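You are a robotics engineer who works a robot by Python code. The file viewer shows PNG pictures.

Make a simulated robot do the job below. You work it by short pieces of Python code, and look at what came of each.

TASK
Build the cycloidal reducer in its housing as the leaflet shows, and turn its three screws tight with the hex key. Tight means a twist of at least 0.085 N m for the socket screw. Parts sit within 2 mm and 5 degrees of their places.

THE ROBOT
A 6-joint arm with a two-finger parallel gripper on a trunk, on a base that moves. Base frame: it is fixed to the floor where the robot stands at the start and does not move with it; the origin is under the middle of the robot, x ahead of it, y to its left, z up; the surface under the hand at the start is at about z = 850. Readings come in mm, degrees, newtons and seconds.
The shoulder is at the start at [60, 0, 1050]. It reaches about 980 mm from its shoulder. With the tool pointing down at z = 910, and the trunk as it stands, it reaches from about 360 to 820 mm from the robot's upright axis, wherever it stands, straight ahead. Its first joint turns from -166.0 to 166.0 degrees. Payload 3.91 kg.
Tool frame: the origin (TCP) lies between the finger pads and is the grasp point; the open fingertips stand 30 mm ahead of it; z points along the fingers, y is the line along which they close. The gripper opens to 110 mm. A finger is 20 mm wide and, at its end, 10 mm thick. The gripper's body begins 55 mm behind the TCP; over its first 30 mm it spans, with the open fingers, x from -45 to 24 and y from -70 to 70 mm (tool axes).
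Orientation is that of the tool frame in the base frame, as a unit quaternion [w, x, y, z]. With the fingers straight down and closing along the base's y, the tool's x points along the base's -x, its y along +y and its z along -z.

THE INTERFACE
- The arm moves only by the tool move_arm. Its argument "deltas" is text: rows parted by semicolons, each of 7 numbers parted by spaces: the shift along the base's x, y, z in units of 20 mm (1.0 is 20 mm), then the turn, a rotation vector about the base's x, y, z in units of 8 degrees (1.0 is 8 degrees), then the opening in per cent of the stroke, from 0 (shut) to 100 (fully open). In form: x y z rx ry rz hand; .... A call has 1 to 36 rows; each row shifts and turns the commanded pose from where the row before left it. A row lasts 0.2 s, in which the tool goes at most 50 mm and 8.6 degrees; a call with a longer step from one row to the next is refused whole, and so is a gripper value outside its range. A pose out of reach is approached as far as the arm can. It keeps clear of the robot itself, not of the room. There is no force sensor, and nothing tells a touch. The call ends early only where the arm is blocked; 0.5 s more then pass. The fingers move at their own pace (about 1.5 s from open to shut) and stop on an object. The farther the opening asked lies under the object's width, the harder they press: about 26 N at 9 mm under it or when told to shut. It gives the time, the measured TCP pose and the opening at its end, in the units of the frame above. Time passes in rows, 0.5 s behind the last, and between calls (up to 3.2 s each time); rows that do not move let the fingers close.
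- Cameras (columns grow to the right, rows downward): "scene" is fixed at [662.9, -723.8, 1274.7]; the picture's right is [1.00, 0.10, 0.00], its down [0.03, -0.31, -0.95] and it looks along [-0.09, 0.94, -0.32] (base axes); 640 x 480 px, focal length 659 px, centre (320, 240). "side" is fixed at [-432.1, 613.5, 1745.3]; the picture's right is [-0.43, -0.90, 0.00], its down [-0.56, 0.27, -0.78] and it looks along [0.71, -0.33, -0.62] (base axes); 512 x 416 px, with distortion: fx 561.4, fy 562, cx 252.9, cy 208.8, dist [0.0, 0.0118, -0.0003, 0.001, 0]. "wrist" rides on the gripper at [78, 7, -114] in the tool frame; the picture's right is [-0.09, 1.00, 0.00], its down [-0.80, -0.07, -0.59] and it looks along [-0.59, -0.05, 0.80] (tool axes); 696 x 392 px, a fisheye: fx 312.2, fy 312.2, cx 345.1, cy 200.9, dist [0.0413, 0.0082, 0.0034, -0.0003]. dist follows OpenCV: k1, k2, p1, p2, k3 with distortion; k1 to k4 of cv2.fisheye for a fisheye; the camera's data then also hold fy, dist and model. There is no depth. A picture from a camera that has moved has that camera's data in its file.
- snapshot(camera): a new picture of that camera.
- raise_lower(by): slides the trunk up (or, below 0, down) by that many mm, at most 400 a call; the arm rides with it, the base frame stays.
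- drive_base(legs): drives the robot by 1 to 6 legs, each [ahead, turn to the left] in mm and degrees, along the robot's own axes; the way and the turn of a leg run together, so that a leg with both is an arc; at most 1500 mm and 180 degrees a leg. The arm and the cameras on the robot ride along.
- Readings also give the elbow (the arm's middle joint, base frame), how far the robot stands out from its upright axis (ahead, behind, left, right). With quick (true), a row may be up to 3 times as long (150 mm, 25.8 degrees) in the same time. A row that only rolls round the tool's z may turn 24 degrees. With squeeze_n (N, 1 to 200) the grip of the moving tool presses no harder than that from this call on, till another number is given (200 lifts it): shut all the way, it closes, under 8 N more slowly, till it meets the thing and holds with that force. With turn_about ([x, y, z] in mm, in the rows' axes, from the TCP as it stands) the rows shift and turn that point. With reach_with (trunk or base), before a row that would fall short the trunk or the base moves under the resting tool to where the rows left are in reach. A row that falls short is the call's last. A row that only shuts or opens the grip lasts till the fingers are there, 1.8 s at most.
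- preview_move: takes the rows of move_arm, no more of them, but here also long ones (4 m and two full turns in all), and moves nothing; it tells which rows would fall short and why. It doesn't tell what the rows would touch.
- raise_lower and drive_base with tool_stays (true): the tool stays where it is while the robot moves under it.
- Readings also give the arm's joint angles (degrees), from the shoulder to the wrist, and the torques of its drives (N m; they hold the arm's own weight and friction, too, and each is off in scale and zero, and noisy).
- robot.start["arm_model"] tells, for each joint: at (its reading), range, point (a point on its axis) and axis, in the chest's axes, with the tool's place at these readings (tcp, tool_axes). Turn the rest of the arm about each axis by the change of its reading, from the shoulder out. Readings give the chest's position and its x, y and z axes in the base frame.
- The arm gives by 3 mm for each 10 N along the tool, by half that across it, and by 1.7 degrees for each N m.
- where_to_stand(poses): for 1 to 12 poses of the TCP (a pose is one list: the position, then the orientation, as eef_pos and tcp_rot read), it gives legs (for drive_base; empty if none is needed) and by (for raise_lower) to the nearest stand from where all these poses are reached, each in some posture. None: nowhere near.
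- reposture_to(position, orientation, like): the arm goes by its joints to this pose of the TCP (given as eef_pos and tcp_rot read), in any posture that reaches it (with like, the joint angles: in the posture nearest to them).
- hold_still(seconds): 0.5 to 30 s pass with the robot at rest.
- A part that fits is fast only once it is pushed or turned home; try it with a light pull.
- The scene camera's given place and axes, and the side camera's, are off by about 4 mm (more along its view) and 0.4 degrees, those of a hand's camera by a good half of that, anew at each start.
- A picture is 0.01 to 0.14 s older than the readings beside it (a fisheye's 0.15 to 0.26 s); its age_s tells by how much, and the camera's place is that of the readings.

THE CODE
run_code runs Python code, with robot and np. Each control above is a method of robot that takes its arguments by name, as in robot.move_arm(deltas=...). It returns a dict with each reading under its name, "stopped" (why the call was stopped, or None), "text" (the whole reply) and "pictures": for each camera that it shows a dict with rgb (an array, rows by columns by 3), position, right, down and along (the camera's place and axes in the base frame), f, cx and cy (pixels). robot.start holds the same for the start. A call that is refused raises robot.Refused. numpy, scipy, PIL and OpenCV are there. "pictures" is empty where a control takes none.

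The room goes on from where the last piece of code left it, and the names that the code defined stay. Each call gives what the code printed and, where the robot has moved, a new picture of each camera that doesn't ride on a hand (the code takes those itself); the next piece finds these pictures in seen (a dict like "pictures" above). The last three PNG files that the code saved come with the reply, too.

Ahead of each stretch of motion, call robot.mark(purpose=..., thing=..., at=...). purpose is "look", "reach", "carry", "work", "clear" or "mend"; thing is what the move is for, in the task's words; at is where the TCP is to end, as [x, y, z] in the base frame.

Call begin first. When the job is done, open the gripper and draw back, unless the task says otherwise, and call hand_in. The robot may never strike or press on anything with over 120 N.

Request:
begin()

```text
The code runs in /workdir/runs/start0.
time_s: 0.0
eef_pos: [477.2, 153.8, 1174.3]
tcp_rot: [-0.001, 0.001, 1.0, -0.001]
gripper_width: 109.8
joint angles: [-20.3, 5.9, 0.0, 100.0, 0.0, 74.1, 20.3]
joint torques: [0.13, -10.67, 0.9, -8.66, 0.18, -0.04, 0.02]
elbow: [133.5, 28.2, 1441.6]
trunk travel left (down, up): [-475.0, 135.0]
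robot x, y, heading: [-2.5, 0.5, -0.1]
stands out: [527.0, 260.0, 263.0, 263.0]
chest position: [-0.1, 0.6, 1049.1]
chest axes: [[1.0, 0.0, -0.0001], [0.0, 1.0, 0.0], [0.0001, 0.0, 1.0]]
at 0 s; pictures: scene, side
```

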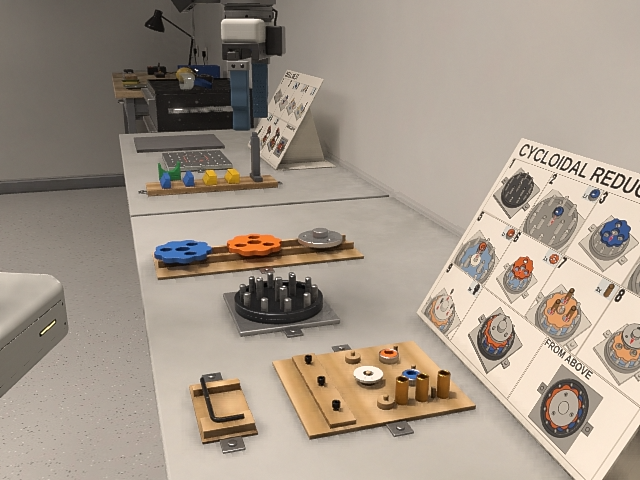

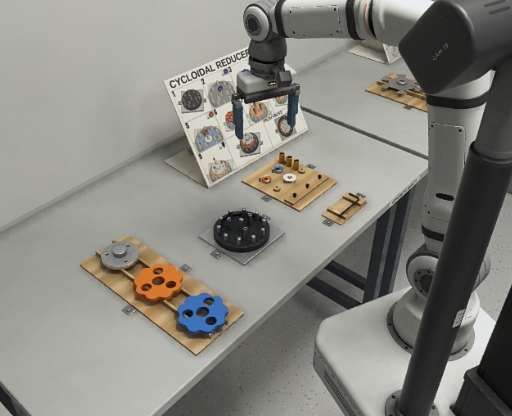

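```python
from PIL import Image
import cv2, json
print({k:v for k,v in robot.start.items() if k not in('pictures',)})
def snap(c):
    r=robot.snapshot(camera=c)
    return r['pictures'][c]
P={}
for c in ['scene','side','wrist']:
    P[c]=snap(c)
    print(c,{k:v for k,v in P[c].items() if k!='rgb'})
def save(img,name,scale=1,box=None):
    if isinstance(img,dict): img=img['rgb']
    if box is not None: img=img[box[1]:box[3],box[0]:box[2]]
    if scale!=1: img=cv2.resize(img,None,fx=scale,fy=scale,interpolation=cv2.INTER_CUBIC)
    Image.fromarray(img).save(name)
save(P['scene'],'a.png',4,(400,130,640,480))
save(P['side'],'b.png',5,(150,30,330,200))
save(P['wrist'],'c.png',2)
```

```text
{'stopped': None, 'text': 'time_s: 0.0\neef_pos: [477.2, 153.8, 1174.3]\ntcp_rot: [-0.001, 0.001, 1.0, -0.001]\ngripper_width: 109.8\njoint angles: [-20.3, 5.9, 0.0, 100.0, 0.0, 74.1, 20.3]\njoint torques: [0.13, -10.67, 0.9, -8.66, 0.18, -0.04, 0.02]\nelbow: [133.5, 28.2, 1441.6]\ntrunk travel left (down, up): [-475.0, 135.0]\nrobot x, y, heading: [-2.5, 0.5, -0.1]\nstands out: [527.0, 260.0, 263.0, 263.0]\nchest position: [-0.1, 0.6, 1049.1]\nchest axes: [[1.0, 0.0, -0.0001], [0.0, 1.0, 0.0], [0.0001, 0.0, 1.0]]', 'time_s': 0.0, 'eef_pos': [477.2, 153.8, 1174.3], 'tcp_rot': [-0.001, 0.001, 1.0, -0.001], 'gripper_width': 109.8, 'joint angles': [-20.3, 5.9, 0.0, 100.0, 0.0, 74.1, 20.3], 'joint torques': [0.13, -10.67, 0.9, -8.66, 0.18, -0.04, 0.02], 'elbow': [133.5, 28.2, 1441.6], 'trunk travel left (down, up)': [-475.0, 135.0], 'robot x, y, heading': [-2.5, 0.5, -0.1], 'stands out': [527.0, 260.0, 263.0, 263.0], 'chest position': [-0.1, 0.6, 1049.1], 'chest axes': [[1.0, 0.0, -0.0001], [0.0, 1.0, 0.0], [0.0001, 0.0, 1.0]], 'arm_model': {'at': [-20.31, 5.86, 0.0, 100.04, 0.0, 74.11, 20.31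], 'range': [[-164.0, 164.0], [-84.0, 118.0], [0.0, 0.0], [2.0, 147.0], [-164.0, 164.0], [-115.0, 115.0], [-172.0, 172.0]], 'point': [[59.9, 0.0, -159.8], [59.9, 0.0, 0.2], [71.4, 4.2, 119.5], [133.4, 27.2, 394.2], [249.9, 70.3, 398.2], [476.9, 154.3, 329.3], [476.9, 154.3, 259.3]], 'axis': [[0.0001, 0.0, -1.0], [-0.3471, 0.9378, 0.0], [0.0, 0.0, 0.0], [-0.3471, 0.9378, 0.0], [0.902, 0.3338, -0.2738], [-0.3471, 0.9378, -0.0001], [0.0001, -0.0001, -1.0]], 'slides': [False, False, False, False, False, False, False], 'tcp': [476.9, 154.3, 124.3], 'tool_axes': [[-1.0, 0.0, -0.0001], [0.0, 1.0, -0.0001], [0.0001, -0.0001, -1.0]]}}
scene {'position': array([ 662.9, -723.8, 1274.7]), 'right': array([0.9954, 0.0961, 0.    ]), 'down': array([ 0.0303, -0.314 , -0.9489]), 'along': array([-0.0912,  0.9445, -0.3155]), 'f': 659.4, 'cx': 320.0, 'cy': 240.0, 'age_s': 0.049}
side {'position': array([-432.1,  613.5, 1745.3]), 'right': array([-0.4277, -0.9039,  0.    ]), 'down': array([-0.5645,  0.2671, -0.781 ]), 'along': array([ 0.706 , -0.334 , -0.6245]), 'f': 561.4, 'cx': 252.9, 'cy': 208.8, 'fy': 562.0, 'dist': array([ 0.    ,  0.0118, -0.0003,  0.001 ,  0.    ]), 'model': 'radial', 'age_s': 0.025}
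wrist {'position': array([ 397.9,  161.6, 1288.3]), 'right': array([8.88e-02, 9.96e-01, 2.00e-04]), 'down': array([ 0.8011, -0.0715,  0.5943]), 'along': array([ 0.592 , -0.0526, -0.8043]), 'f': 312.2, 'cx': 345.1, 'cy': 200.9, 'fy': 312.2, 'dist': array([ 0.0413,  0.0082,  0.0034, -0.0003]), 'model': 'fisheye', 'age_s': 0.217}
at 0 s; pictures: a.png, b.png, c.png
```

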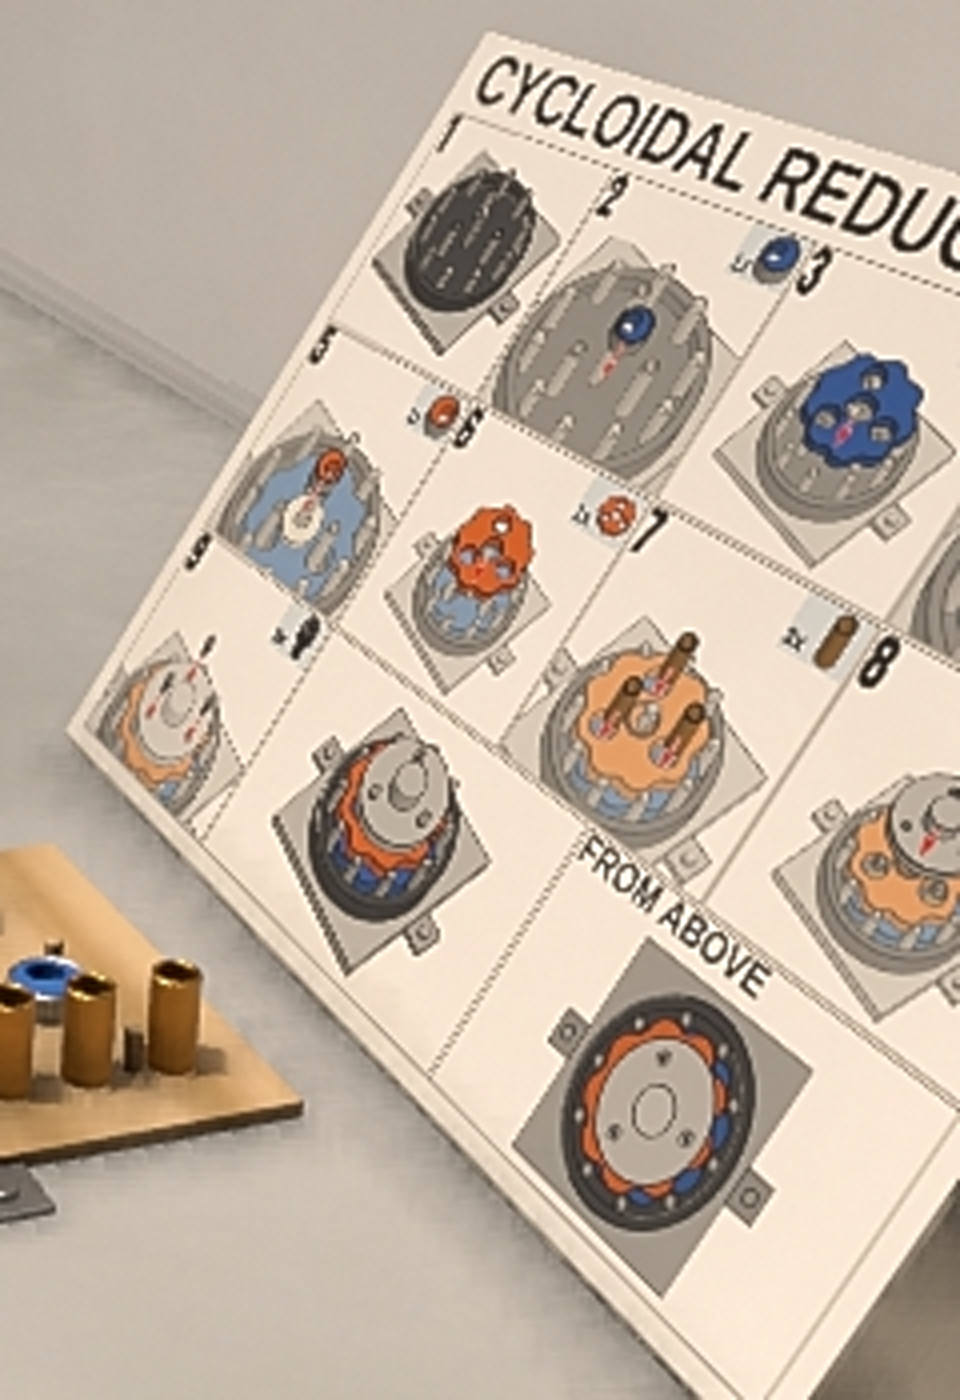

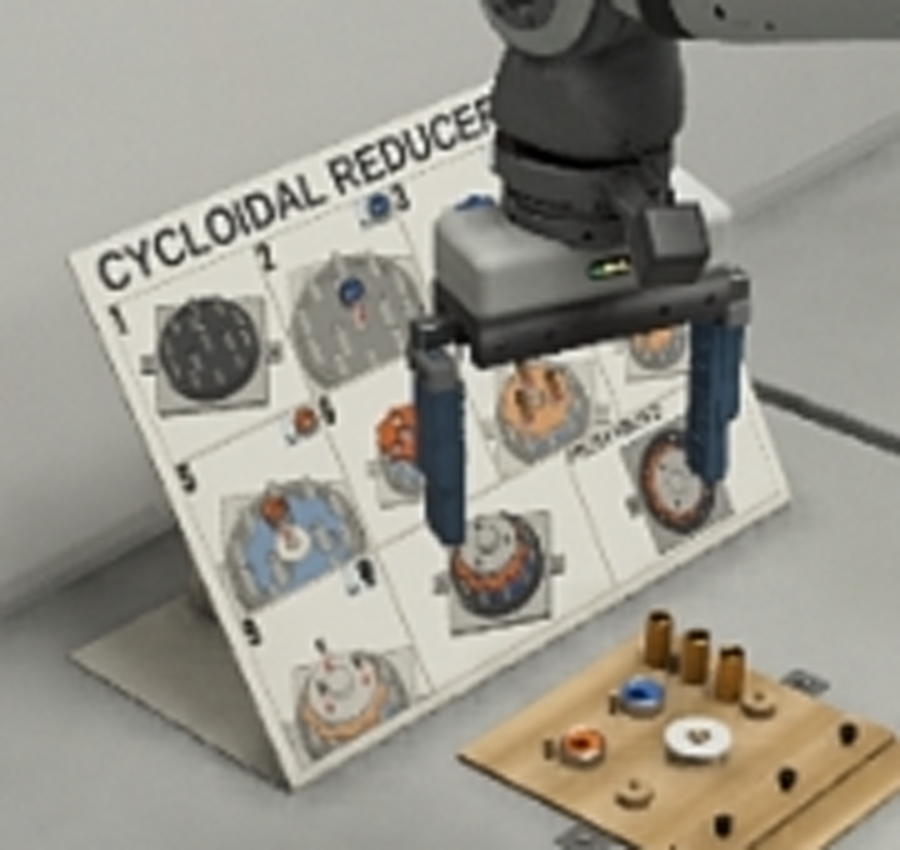

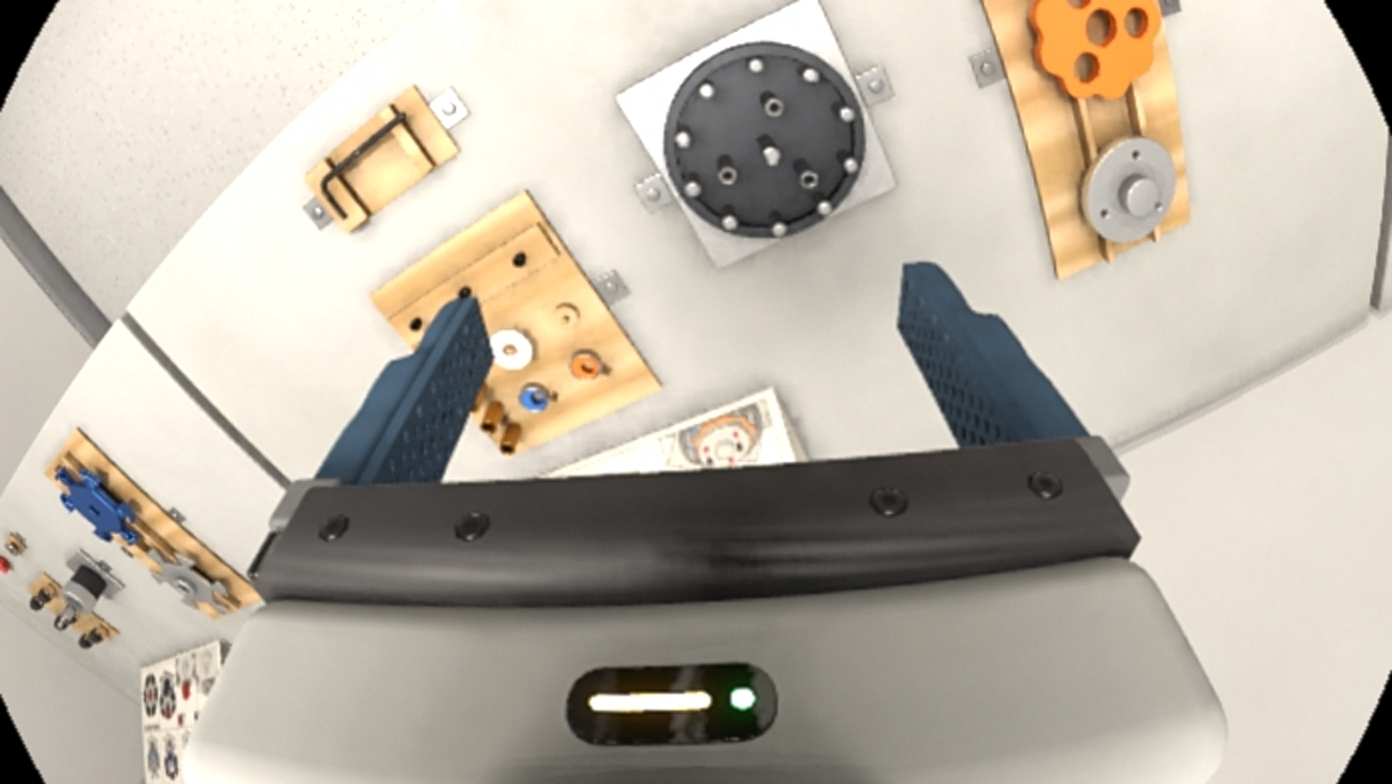

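```python
save(P['scene'],'a.png',5,(180,330,480,470))
save(P['scene'],'b.png',6,(140,215,370,345))
save(P['wrist'],'c.png',4,(140,0,470,240))
```

```text
at 0 s; pictures: a.png, b.png, c.png
```

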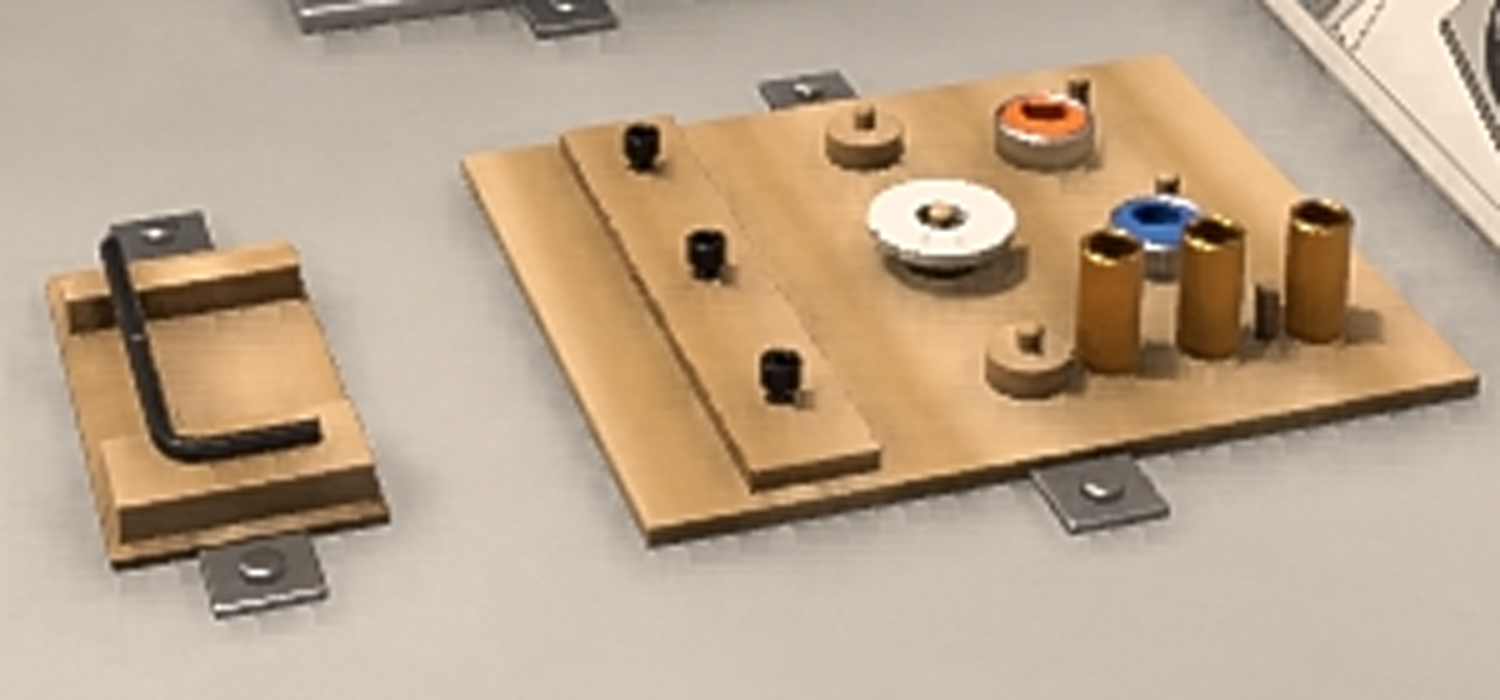

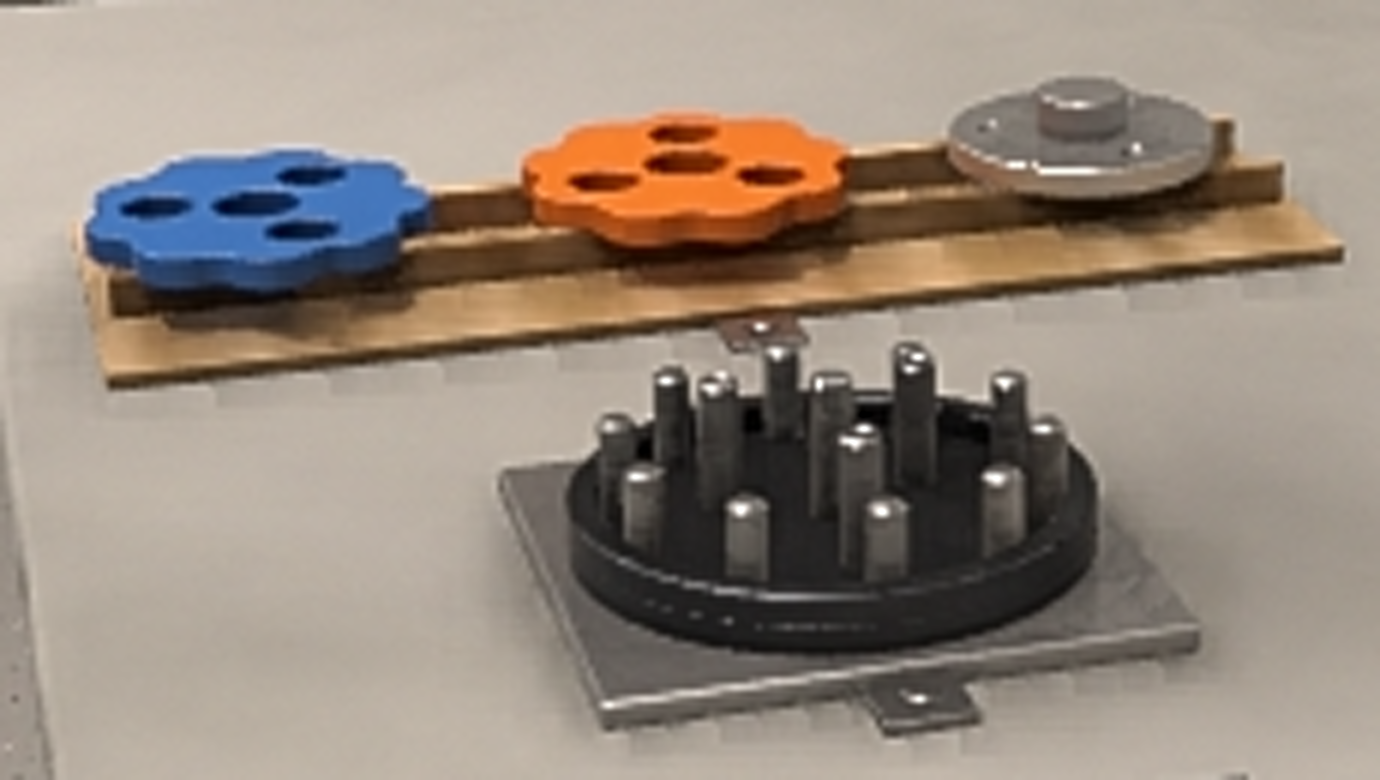

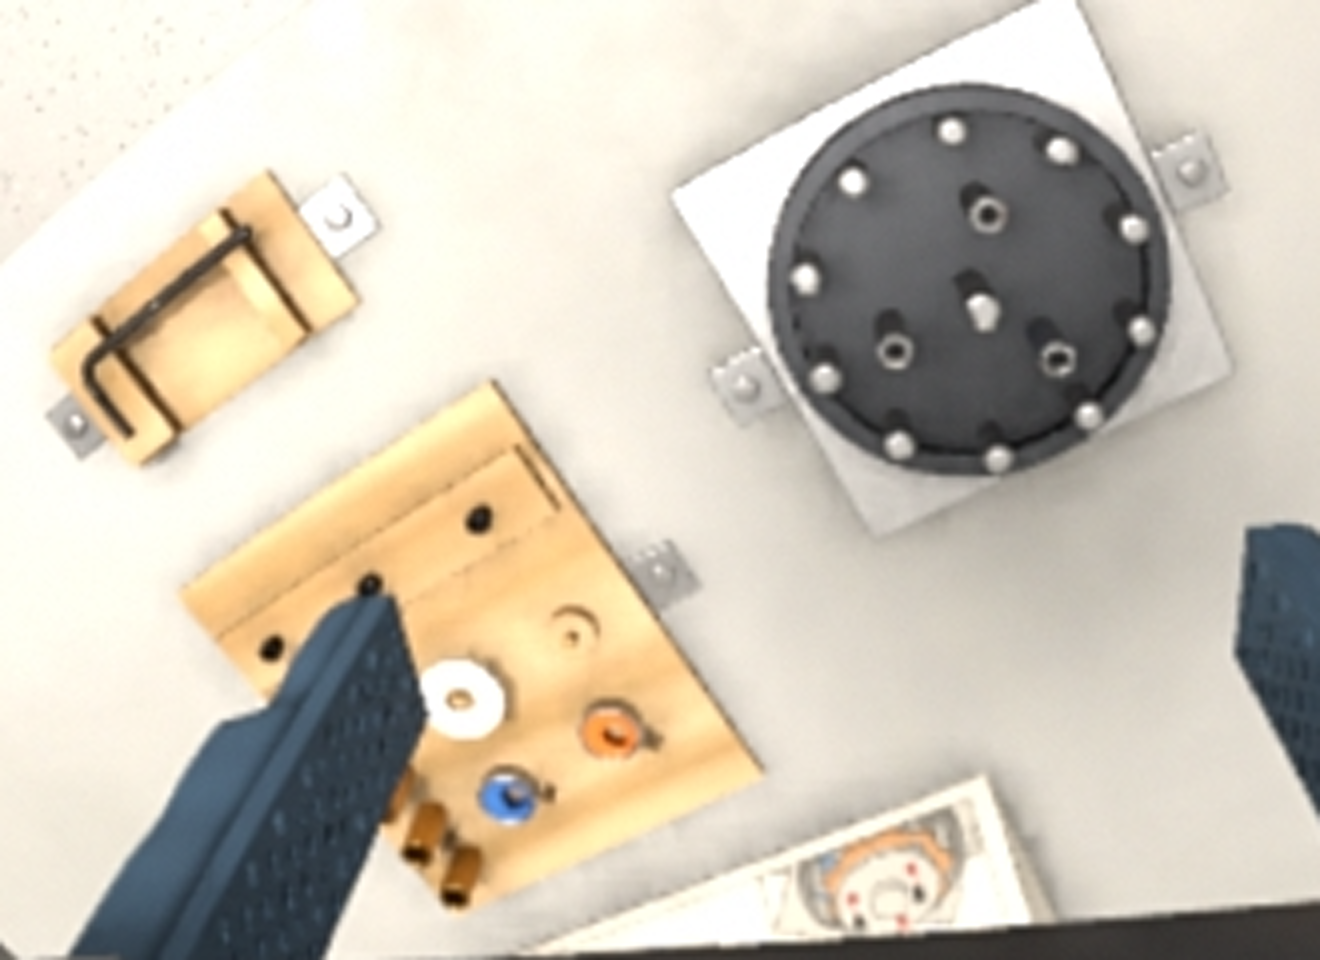

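```python
from scipy.spatial.transform import Rotation as Rot
from scipy.optimize import least_squares
np.set_printoptions(precision=2,suppress=True,linewidth=150)
def camR(c):
    M=np.array([c['right'],c['down'],c['along']],float)
    U,S,Vt=np.linalg.svd(M); return U@Vt
def proj(c,X):
    X=np.atleast_2d(np.asarray(X,float))
    p=(X-np.asarray(c['position']))@camR(c).T
    fx=c['f'];fy=c.get('fy',fx); m=c.get('model')
    if m=='fisheye':
        r=np.hypot(p[:,0],p[:,1]); th=np.arctan2(r,p[:,2]); k=c['dist']
        td=th*(1+k[0]*th**2+k[1]*th**4+k[2]*th**6+k[3]*th**8)
        s=td/np.maximum(r,1e-9); x=p[:,0]*s;y=p[:,1]*s
    else:
        x=p[:,0]/p[:,2];y=p[:,1]/p[:,2]
        if m=='radial':
            k1,k2,p1,p2,k3=c['dist']; r2=x*x+y*y; d=1+k1*r2+k2*r2**2+k3*r2**3
            x,y=x*d+2*p1*x*y+p2*(r2+2*x*x), y*d+p1*(r2+2*y*y)+2*p2*x*y
    return np.stack([fx*x+c['cx'],fy*y+c['cy']],1)
def ray(c,uv):
    uv=np.atleast_2d(np.asarray(uv,float))
    fx=c['f'];fy=c.get('fy',fx); m=c.get('model')
    x=(uv[:,0]-c['cx'])/fx;y=(uv[:,1]-c['cy'])/fy
    if m=='fisheye':
        td=np.hypot(x,y);th=td.copy();k=c['dist']
        for i in range(20): th=td/(1+k[0]*th**2+k[1]*th**4+k[2]*th**6+k[3]*th**8)
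        s=np.sin(th)/np.maximum(td,1e-9); d=np.stack([x*s,y*s,np.cos(th)],1)
    else:
        if m=='radial':
            k1,k2,p1,p2,k3=c['dist'];x0,y0=x.copy(),y.copy()
            for i in range(10):
                r2=x*x+y*y; dd=1+k1*r2+k2*r2**2+k3*r2**3
                x,y=(x0-2*p1*x*y-p2*(r2+2*x*x))/dd,(y0-p1*(r2+2*y*y)-2*p2*x*y)/dd
        d=np.stack([x,y,np.ones_like(x)],1); d/=np.linalg.norm(d,axis=1)[:,None]
    return d@camR(c)
def onz(c,uv,z):
    d=ray(c,uv);o=np.asarray(c['position']); t=(z-o[2])/d[:,2]; 
    r=o+d*t[:,None]
    return r[0] if len(r)==1 else r
def tri(obs):
    A=np.zeros((3,3));b=np.zeros(3)
    for c,uv in obs:
        d=ray(c,uv)[0];M=np.eye(3)-np.outer(d,d);A+=M;b+=M@np.asarray(c['position'])
    X=np.linalg.solve(A,b)
    return X,[proj(c,X)[0]-np.asarray(uv) for c,uv in obs]
def Z(u,v,s,box): return ((u+.5)/s-.5+box[0],(v+.5)/s-.5+box[1])
sa=lambda u,v:Z(u,v,5,(180,330)); sb=lambda u,v:Z(u,v,6,(140,215)); wc=lambda u,v:Z(u,v,4,(140,0))
S=P['scene'];W0=P['wrist'];SD=P['side']
for n,a,b in [('shaft top',sb(830,378),wc(983,313)),('post1',sb(713,380),wc(987,214)),('post2',sb(858,437),wc(895,350)),('post3',sb(914,358),wc(1057,358)),
  ('plate c',sb(600,708),wc(672,195)),('plate c2',sb(1198,630),wc(878,535)),
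  ('tray c1',sa(462,160),wc(493,380)),('tray c2',sa(650,530),wc(182,595)),('tray c3',sa(1167,57),wc(763,772)),
  ('screw1',sa(642,133),wc(478,520)),('screw2',sa(706,240),wc(369,586)),('screw3',sa(781,360),wc(271,649)),
  ('white',sa(940,216),wc(459,700)),('orange',sa(1043,115),wc(610,736)),('blue',sa(1157,217),wc(507,799)),
  ('sl3',sa(1321,213),wc(455,895)),('sl2',sa(1213,232),wc(416,852)),
  ('key tip',sa(110,240),wc(248,233)),('key short',sa(319,430),wc(129,435)),('keycorner',sa(172,447),wc(88,372)),
  ('cover',sb(1083,92),(1141/2,196/2)),('odisc',sb(686,161),(1100/2,28/2))]:
    X,e=tri([(S,a),(W0,b)]);print(n,X,e)
```

```text
shaft top [503.5  204.65 899.98] [array([-3.26,  1.07]), array([1.36, 3.92])]
post1 [472.48 207.45 897.48] [array([-3.35,  0.86]), array([1.42, 4.04])]
post2 [514.94 176.45 895.78] [array([-3.33,  1.11]), array([1.36, 3.81])]
post3 [521.33 228.7  896.31] [array([-3.46,  1.32]), array([1.4 , 4.23])]
plate c [463.56 106.87 854.21] [array([-3.18,  0.55]), array([1.29, 3.04])]
plate c2 [600.61 166.96 850.64] [array([-3.38,  1.62]), array([1.16, 3.44])]
tray c1 [522.29  32.15 851.6 ] [array([-3.58,  0.9 ]), array([1.31, 2.97])]
tray c2 [ 590.33 -123.52  851.57] [array([-3.16,  1.  ]), array([0.91, 1.88])]
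tray c3 [707.89 110.1  848.88] [array([-3.26,  2.14]), array([0.93, 2.99])]
screw1 [570.77  19.9  867.97] [array([-3.89,  1.37]), array([1.33, 3.23])]
screw2 [592.21 -30.56 867.54] [array([-3.92,  1.45]), array([1.24, 2.94])]
screw3 [614.18 -81.42 867.71] [array([-4.  ,  1.55]), array([1.15, 2.69])]
white [648.48  -8.41 864.33] [array([-3.12,  1.55]), array([0.9 , 2.43])]
orange [673.83  50.42 861.71] [array([-2.85,  1.65]), array([0.83, 2.46])]
blue [701.48  -0.87 862.21] [array([-3.11,  1.88]), array([0.81, 2.44])]
sl3 [737.7  -30.35 881.69] [array([-3.31,  2.25]), array([0.78, 2.53])]
sl2 [712.11 -41.24 881.76] [array([-3.33,  2.08]), array([0.82, 2.49])]
key tip [449.66 -40.36 866.88] [array([-3.38,  0.24]), array([1.38, 2.46])]
key short [ 515.31 -113.04  865.1 ] [array([-4.23,  0.72]), array([1.44, 2.59])]
keycorner [ 486.17 -122.02  865.36] [array([-3.1 ,  0.34]), array([1.11, 1.84])]
cover [539.14 498.49 883.49] [array([-3.01,  1.72]), array([1.19, 4.25])]
odisc [418.34 441.52 876.68] [array([-3.33,  0.87]), array([1.12, 4.59])]
at 0 s; pictures: none, as the robot has not moved
```

```python
def q2R(q): return Rot.from_quat([q[1],q[2],q[3],q[0]]).as_matrix()
def R2q(R):
    q=Rot.from_matrix(R).as_quat(); return [q[3],q[0],q[1],q[2]]
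r0=robot.snapshot(camera='wrist'); print({k:v for k,v in r0.items() if k!='pictures'})
T0=np.array(robot.start['eef_pos']);R0=q2R(robot.start['tcp_rot'])
print(R0.T@(W0['position']-T0)); print((camR(W0)@R0*1000))
def over(c,pts,box,s,col=(255,0,0),img=None,r=2):
    if img is None:
        img=c['rgb'][box[1]:box[3],box[0]:box[2]]
        img=cv2.resize(img,None,fx=s,fy=s,interpolation=cv2.INTER_CUBIC)
    if len(pts):
      for u,v in proj(c,pts):
        cv2.circle(img,(int(round(((u-box[0]+.5)*s-.5)*16)),int(round(((v-box[1]+.5)*s-.5)*16))),int(r*16),col,-1,cv2.LINE_AA,4)
    return img
pts=[T0+R0@np.array([x,y,z]) for x in(-10,10) for y in(-54.9,54.9) for z in range(-30,31,10)]+[T0+R0@np.array([10,y,30]) for y in (-64.9,64.9)]
a=over(W0,pts,(140,110,290,260),5);b=over(W0,pts,(420,110,570,260),5)
save(np.hstack([a,b]),'a.png')
# leaflet rectified
def zz(u,v): return Z(u,v,4,(400,130))
def zs(u,v): return Z(u,v,5,(150,30))
TL,e=tri([(S,zz(488,32)),(SD,zs(68,256))]);print(TL,e)
BL,e=tri([(S,zz(67,730)),(SD,zs(293,788))]);print(BL,e)
BR=onz(SD,zs(790,498),BL[2]);print(BR)
def rect(c,O,ex,ey,w,h,s):
    u,v=np.meshgrid(np.arange(int(w*s))/s,np.arange(int(h*s))/s)
    X=O+u.reshape(-1,1)*ex+v.reshape(-1,1)*ey
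    uv=proj(c,X).reshape(u.shape+(2,)).astype(np.float32)
    return cv2.remap(c['rgb'],uv[...,0],uv[...,1],cv2.INTER_CUBIC)
ex=(BR-BL)/np.linalg.norm(BR-BL);ey=(BL-TL)/np.linalg.norm(BL-TL)
print(np.linalg.norm(BR-BL),np.linalg.norm(BL-TL))
save(rect(S,TL,ex,ey,np.linalg.norm(BR-BL),np.linalg.norm(BL-TL),4),'b.png')
```

```text
{'stopped': None, 'text': 'taken', 'taken': ''}
[  79.54    7.41 -113.86]
[[ -86.79  996.22   -2.36]
 [-800.02  -71.11 -595.75]
 [-593.66  -49.81  803.17]]
[ 860.83  255.73 1110.12] [array([-1.45,  2.38]), array([-0.43, -1.53])]
[718.65 203.81 851.17] [array([-1.45,  1.57]), array([-0.65, -1.03])]
[ 862.77 -186.57  851.17]
416.1302232243054 299.9419170853787
at 0 s; pictures: a.png, b.png
```

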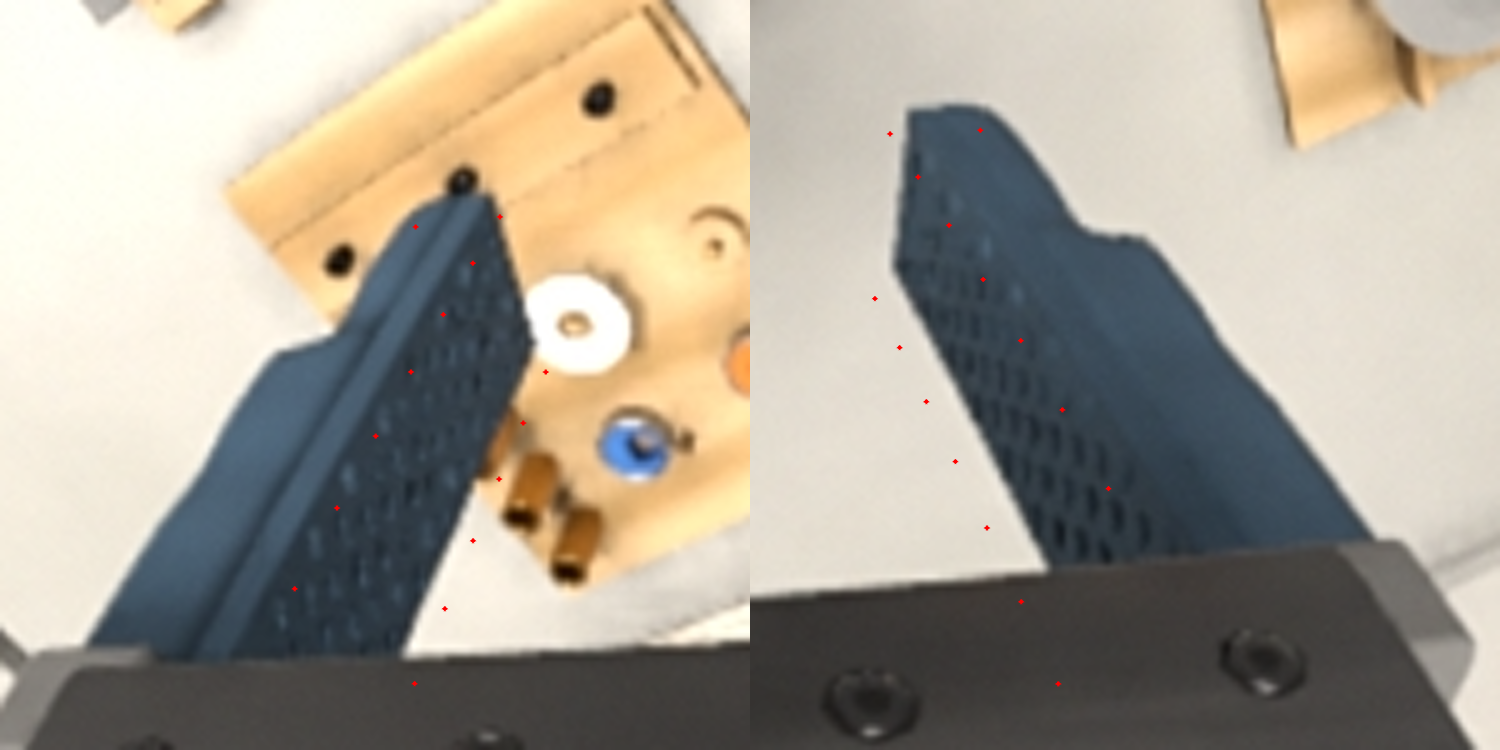

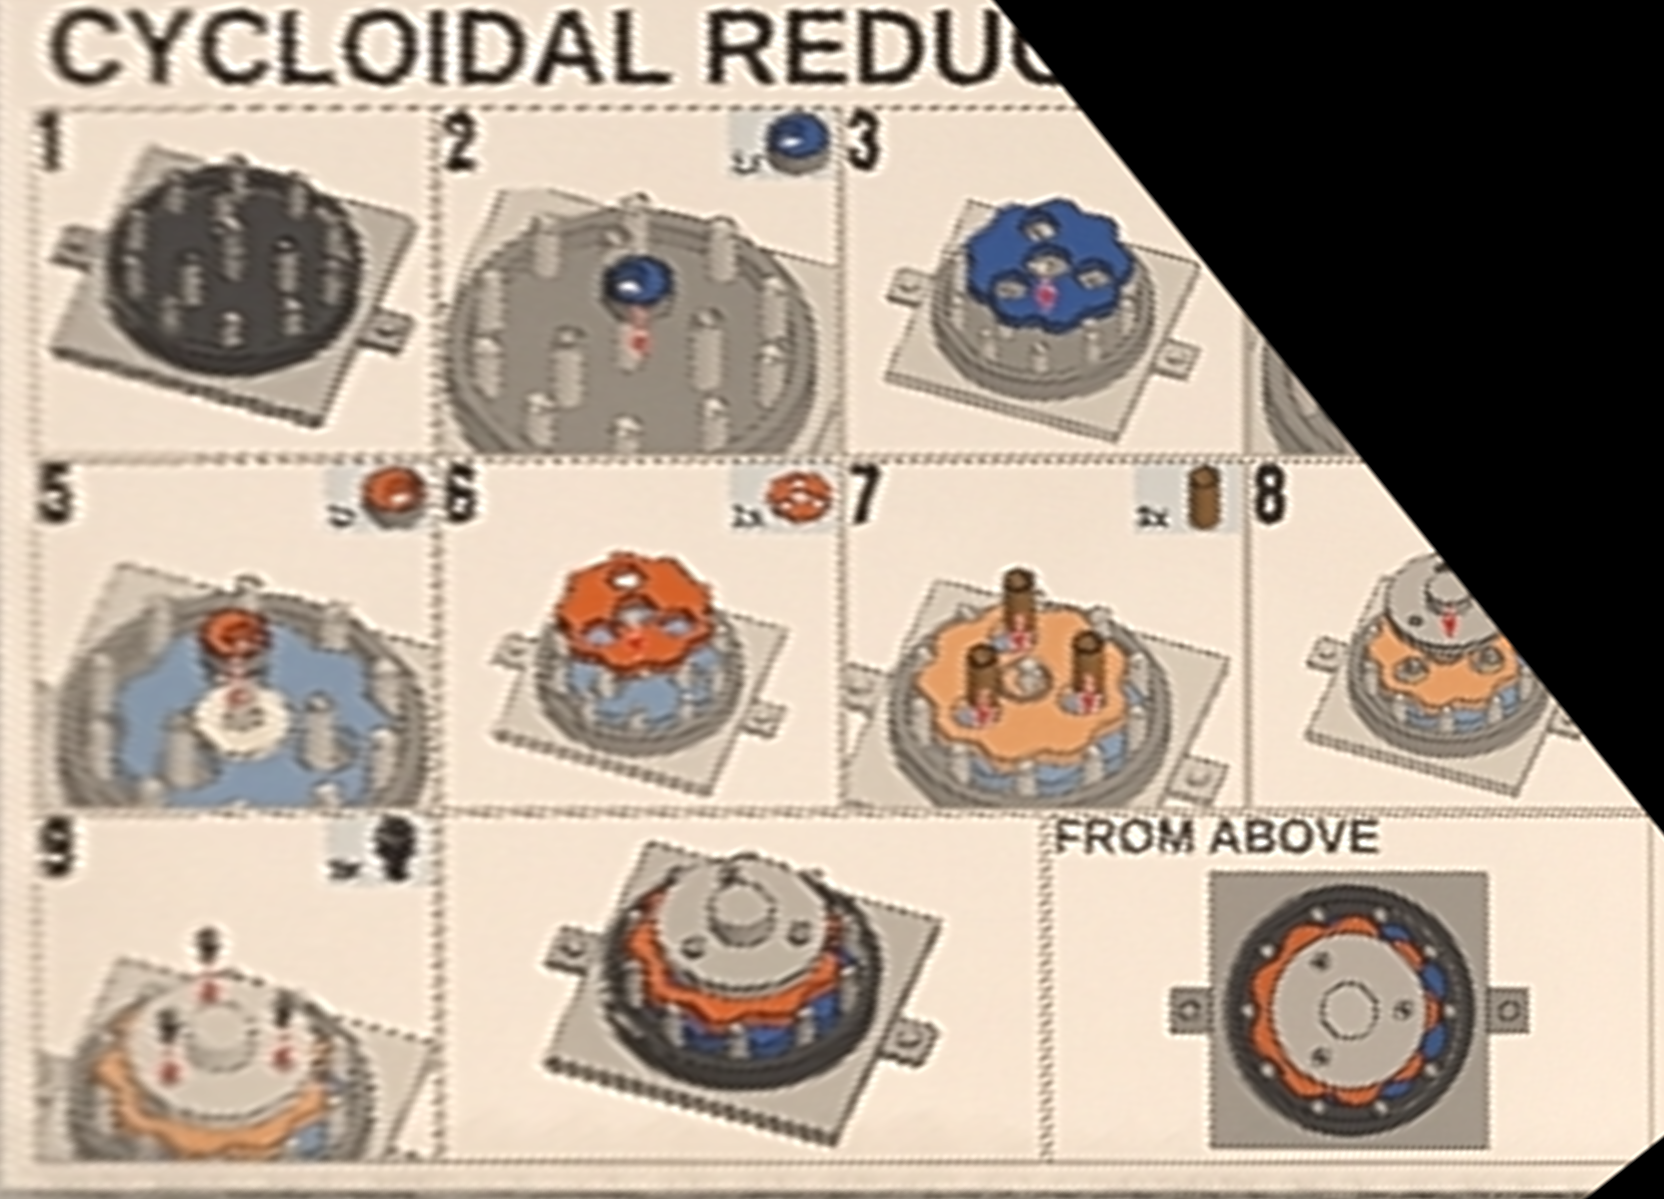

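```python
pts=[T0+R0@np.array([x,y,z]) for x in(-10,10) for y in(-54.9,54.9,-64.9,64.9) for z in range(-50,31,10)]
a=over(S,pts,(200,0,300,140),8,r=1.5);b=over(SD,pts,(220,20,320,160),8,r=1.5)
save(np.hstack([a,b]),'a.png')
save(SD,'b.png',7,(70,195,295,365))
def top(c,x0,x1,y0,y1,z,s,grid=10):
    # image: right=+x, up=+y
    img=rect(c,np.array([x0,y1,z],float),np.array([1.,0,0]),np.array([0,-1.,0]),x1-x0,y1-y0,s)
    if grid:
        for x in range(int(np.ceil(x0/grid))*grid,int(x1),grid):
            px=int(round((x-x0)*s));cv2.line(img,(px,0),(px,8),(255,0,0),1);cv2.putText(img,str(x),(px-12,20),0,.35,(255,0,0),1)
        for y in range(int(np.ceil(y0/grid))*grid,int(y1),grid):
            py=int(round((y1-y)*s));cv2.line(img,(0,py),(8,py),(255,0,0),1);cv2.putText(img,str(y),(10,py+4),0,.35,(255,0,0),1)
    return img
save(np.hstack([top(W0,430,580,130,280,897,6),top(W0,640,740,-70,80,862,6)]),'c.png')
```

```text
at 0 s; pictures: a.png, b.png, c.png
```

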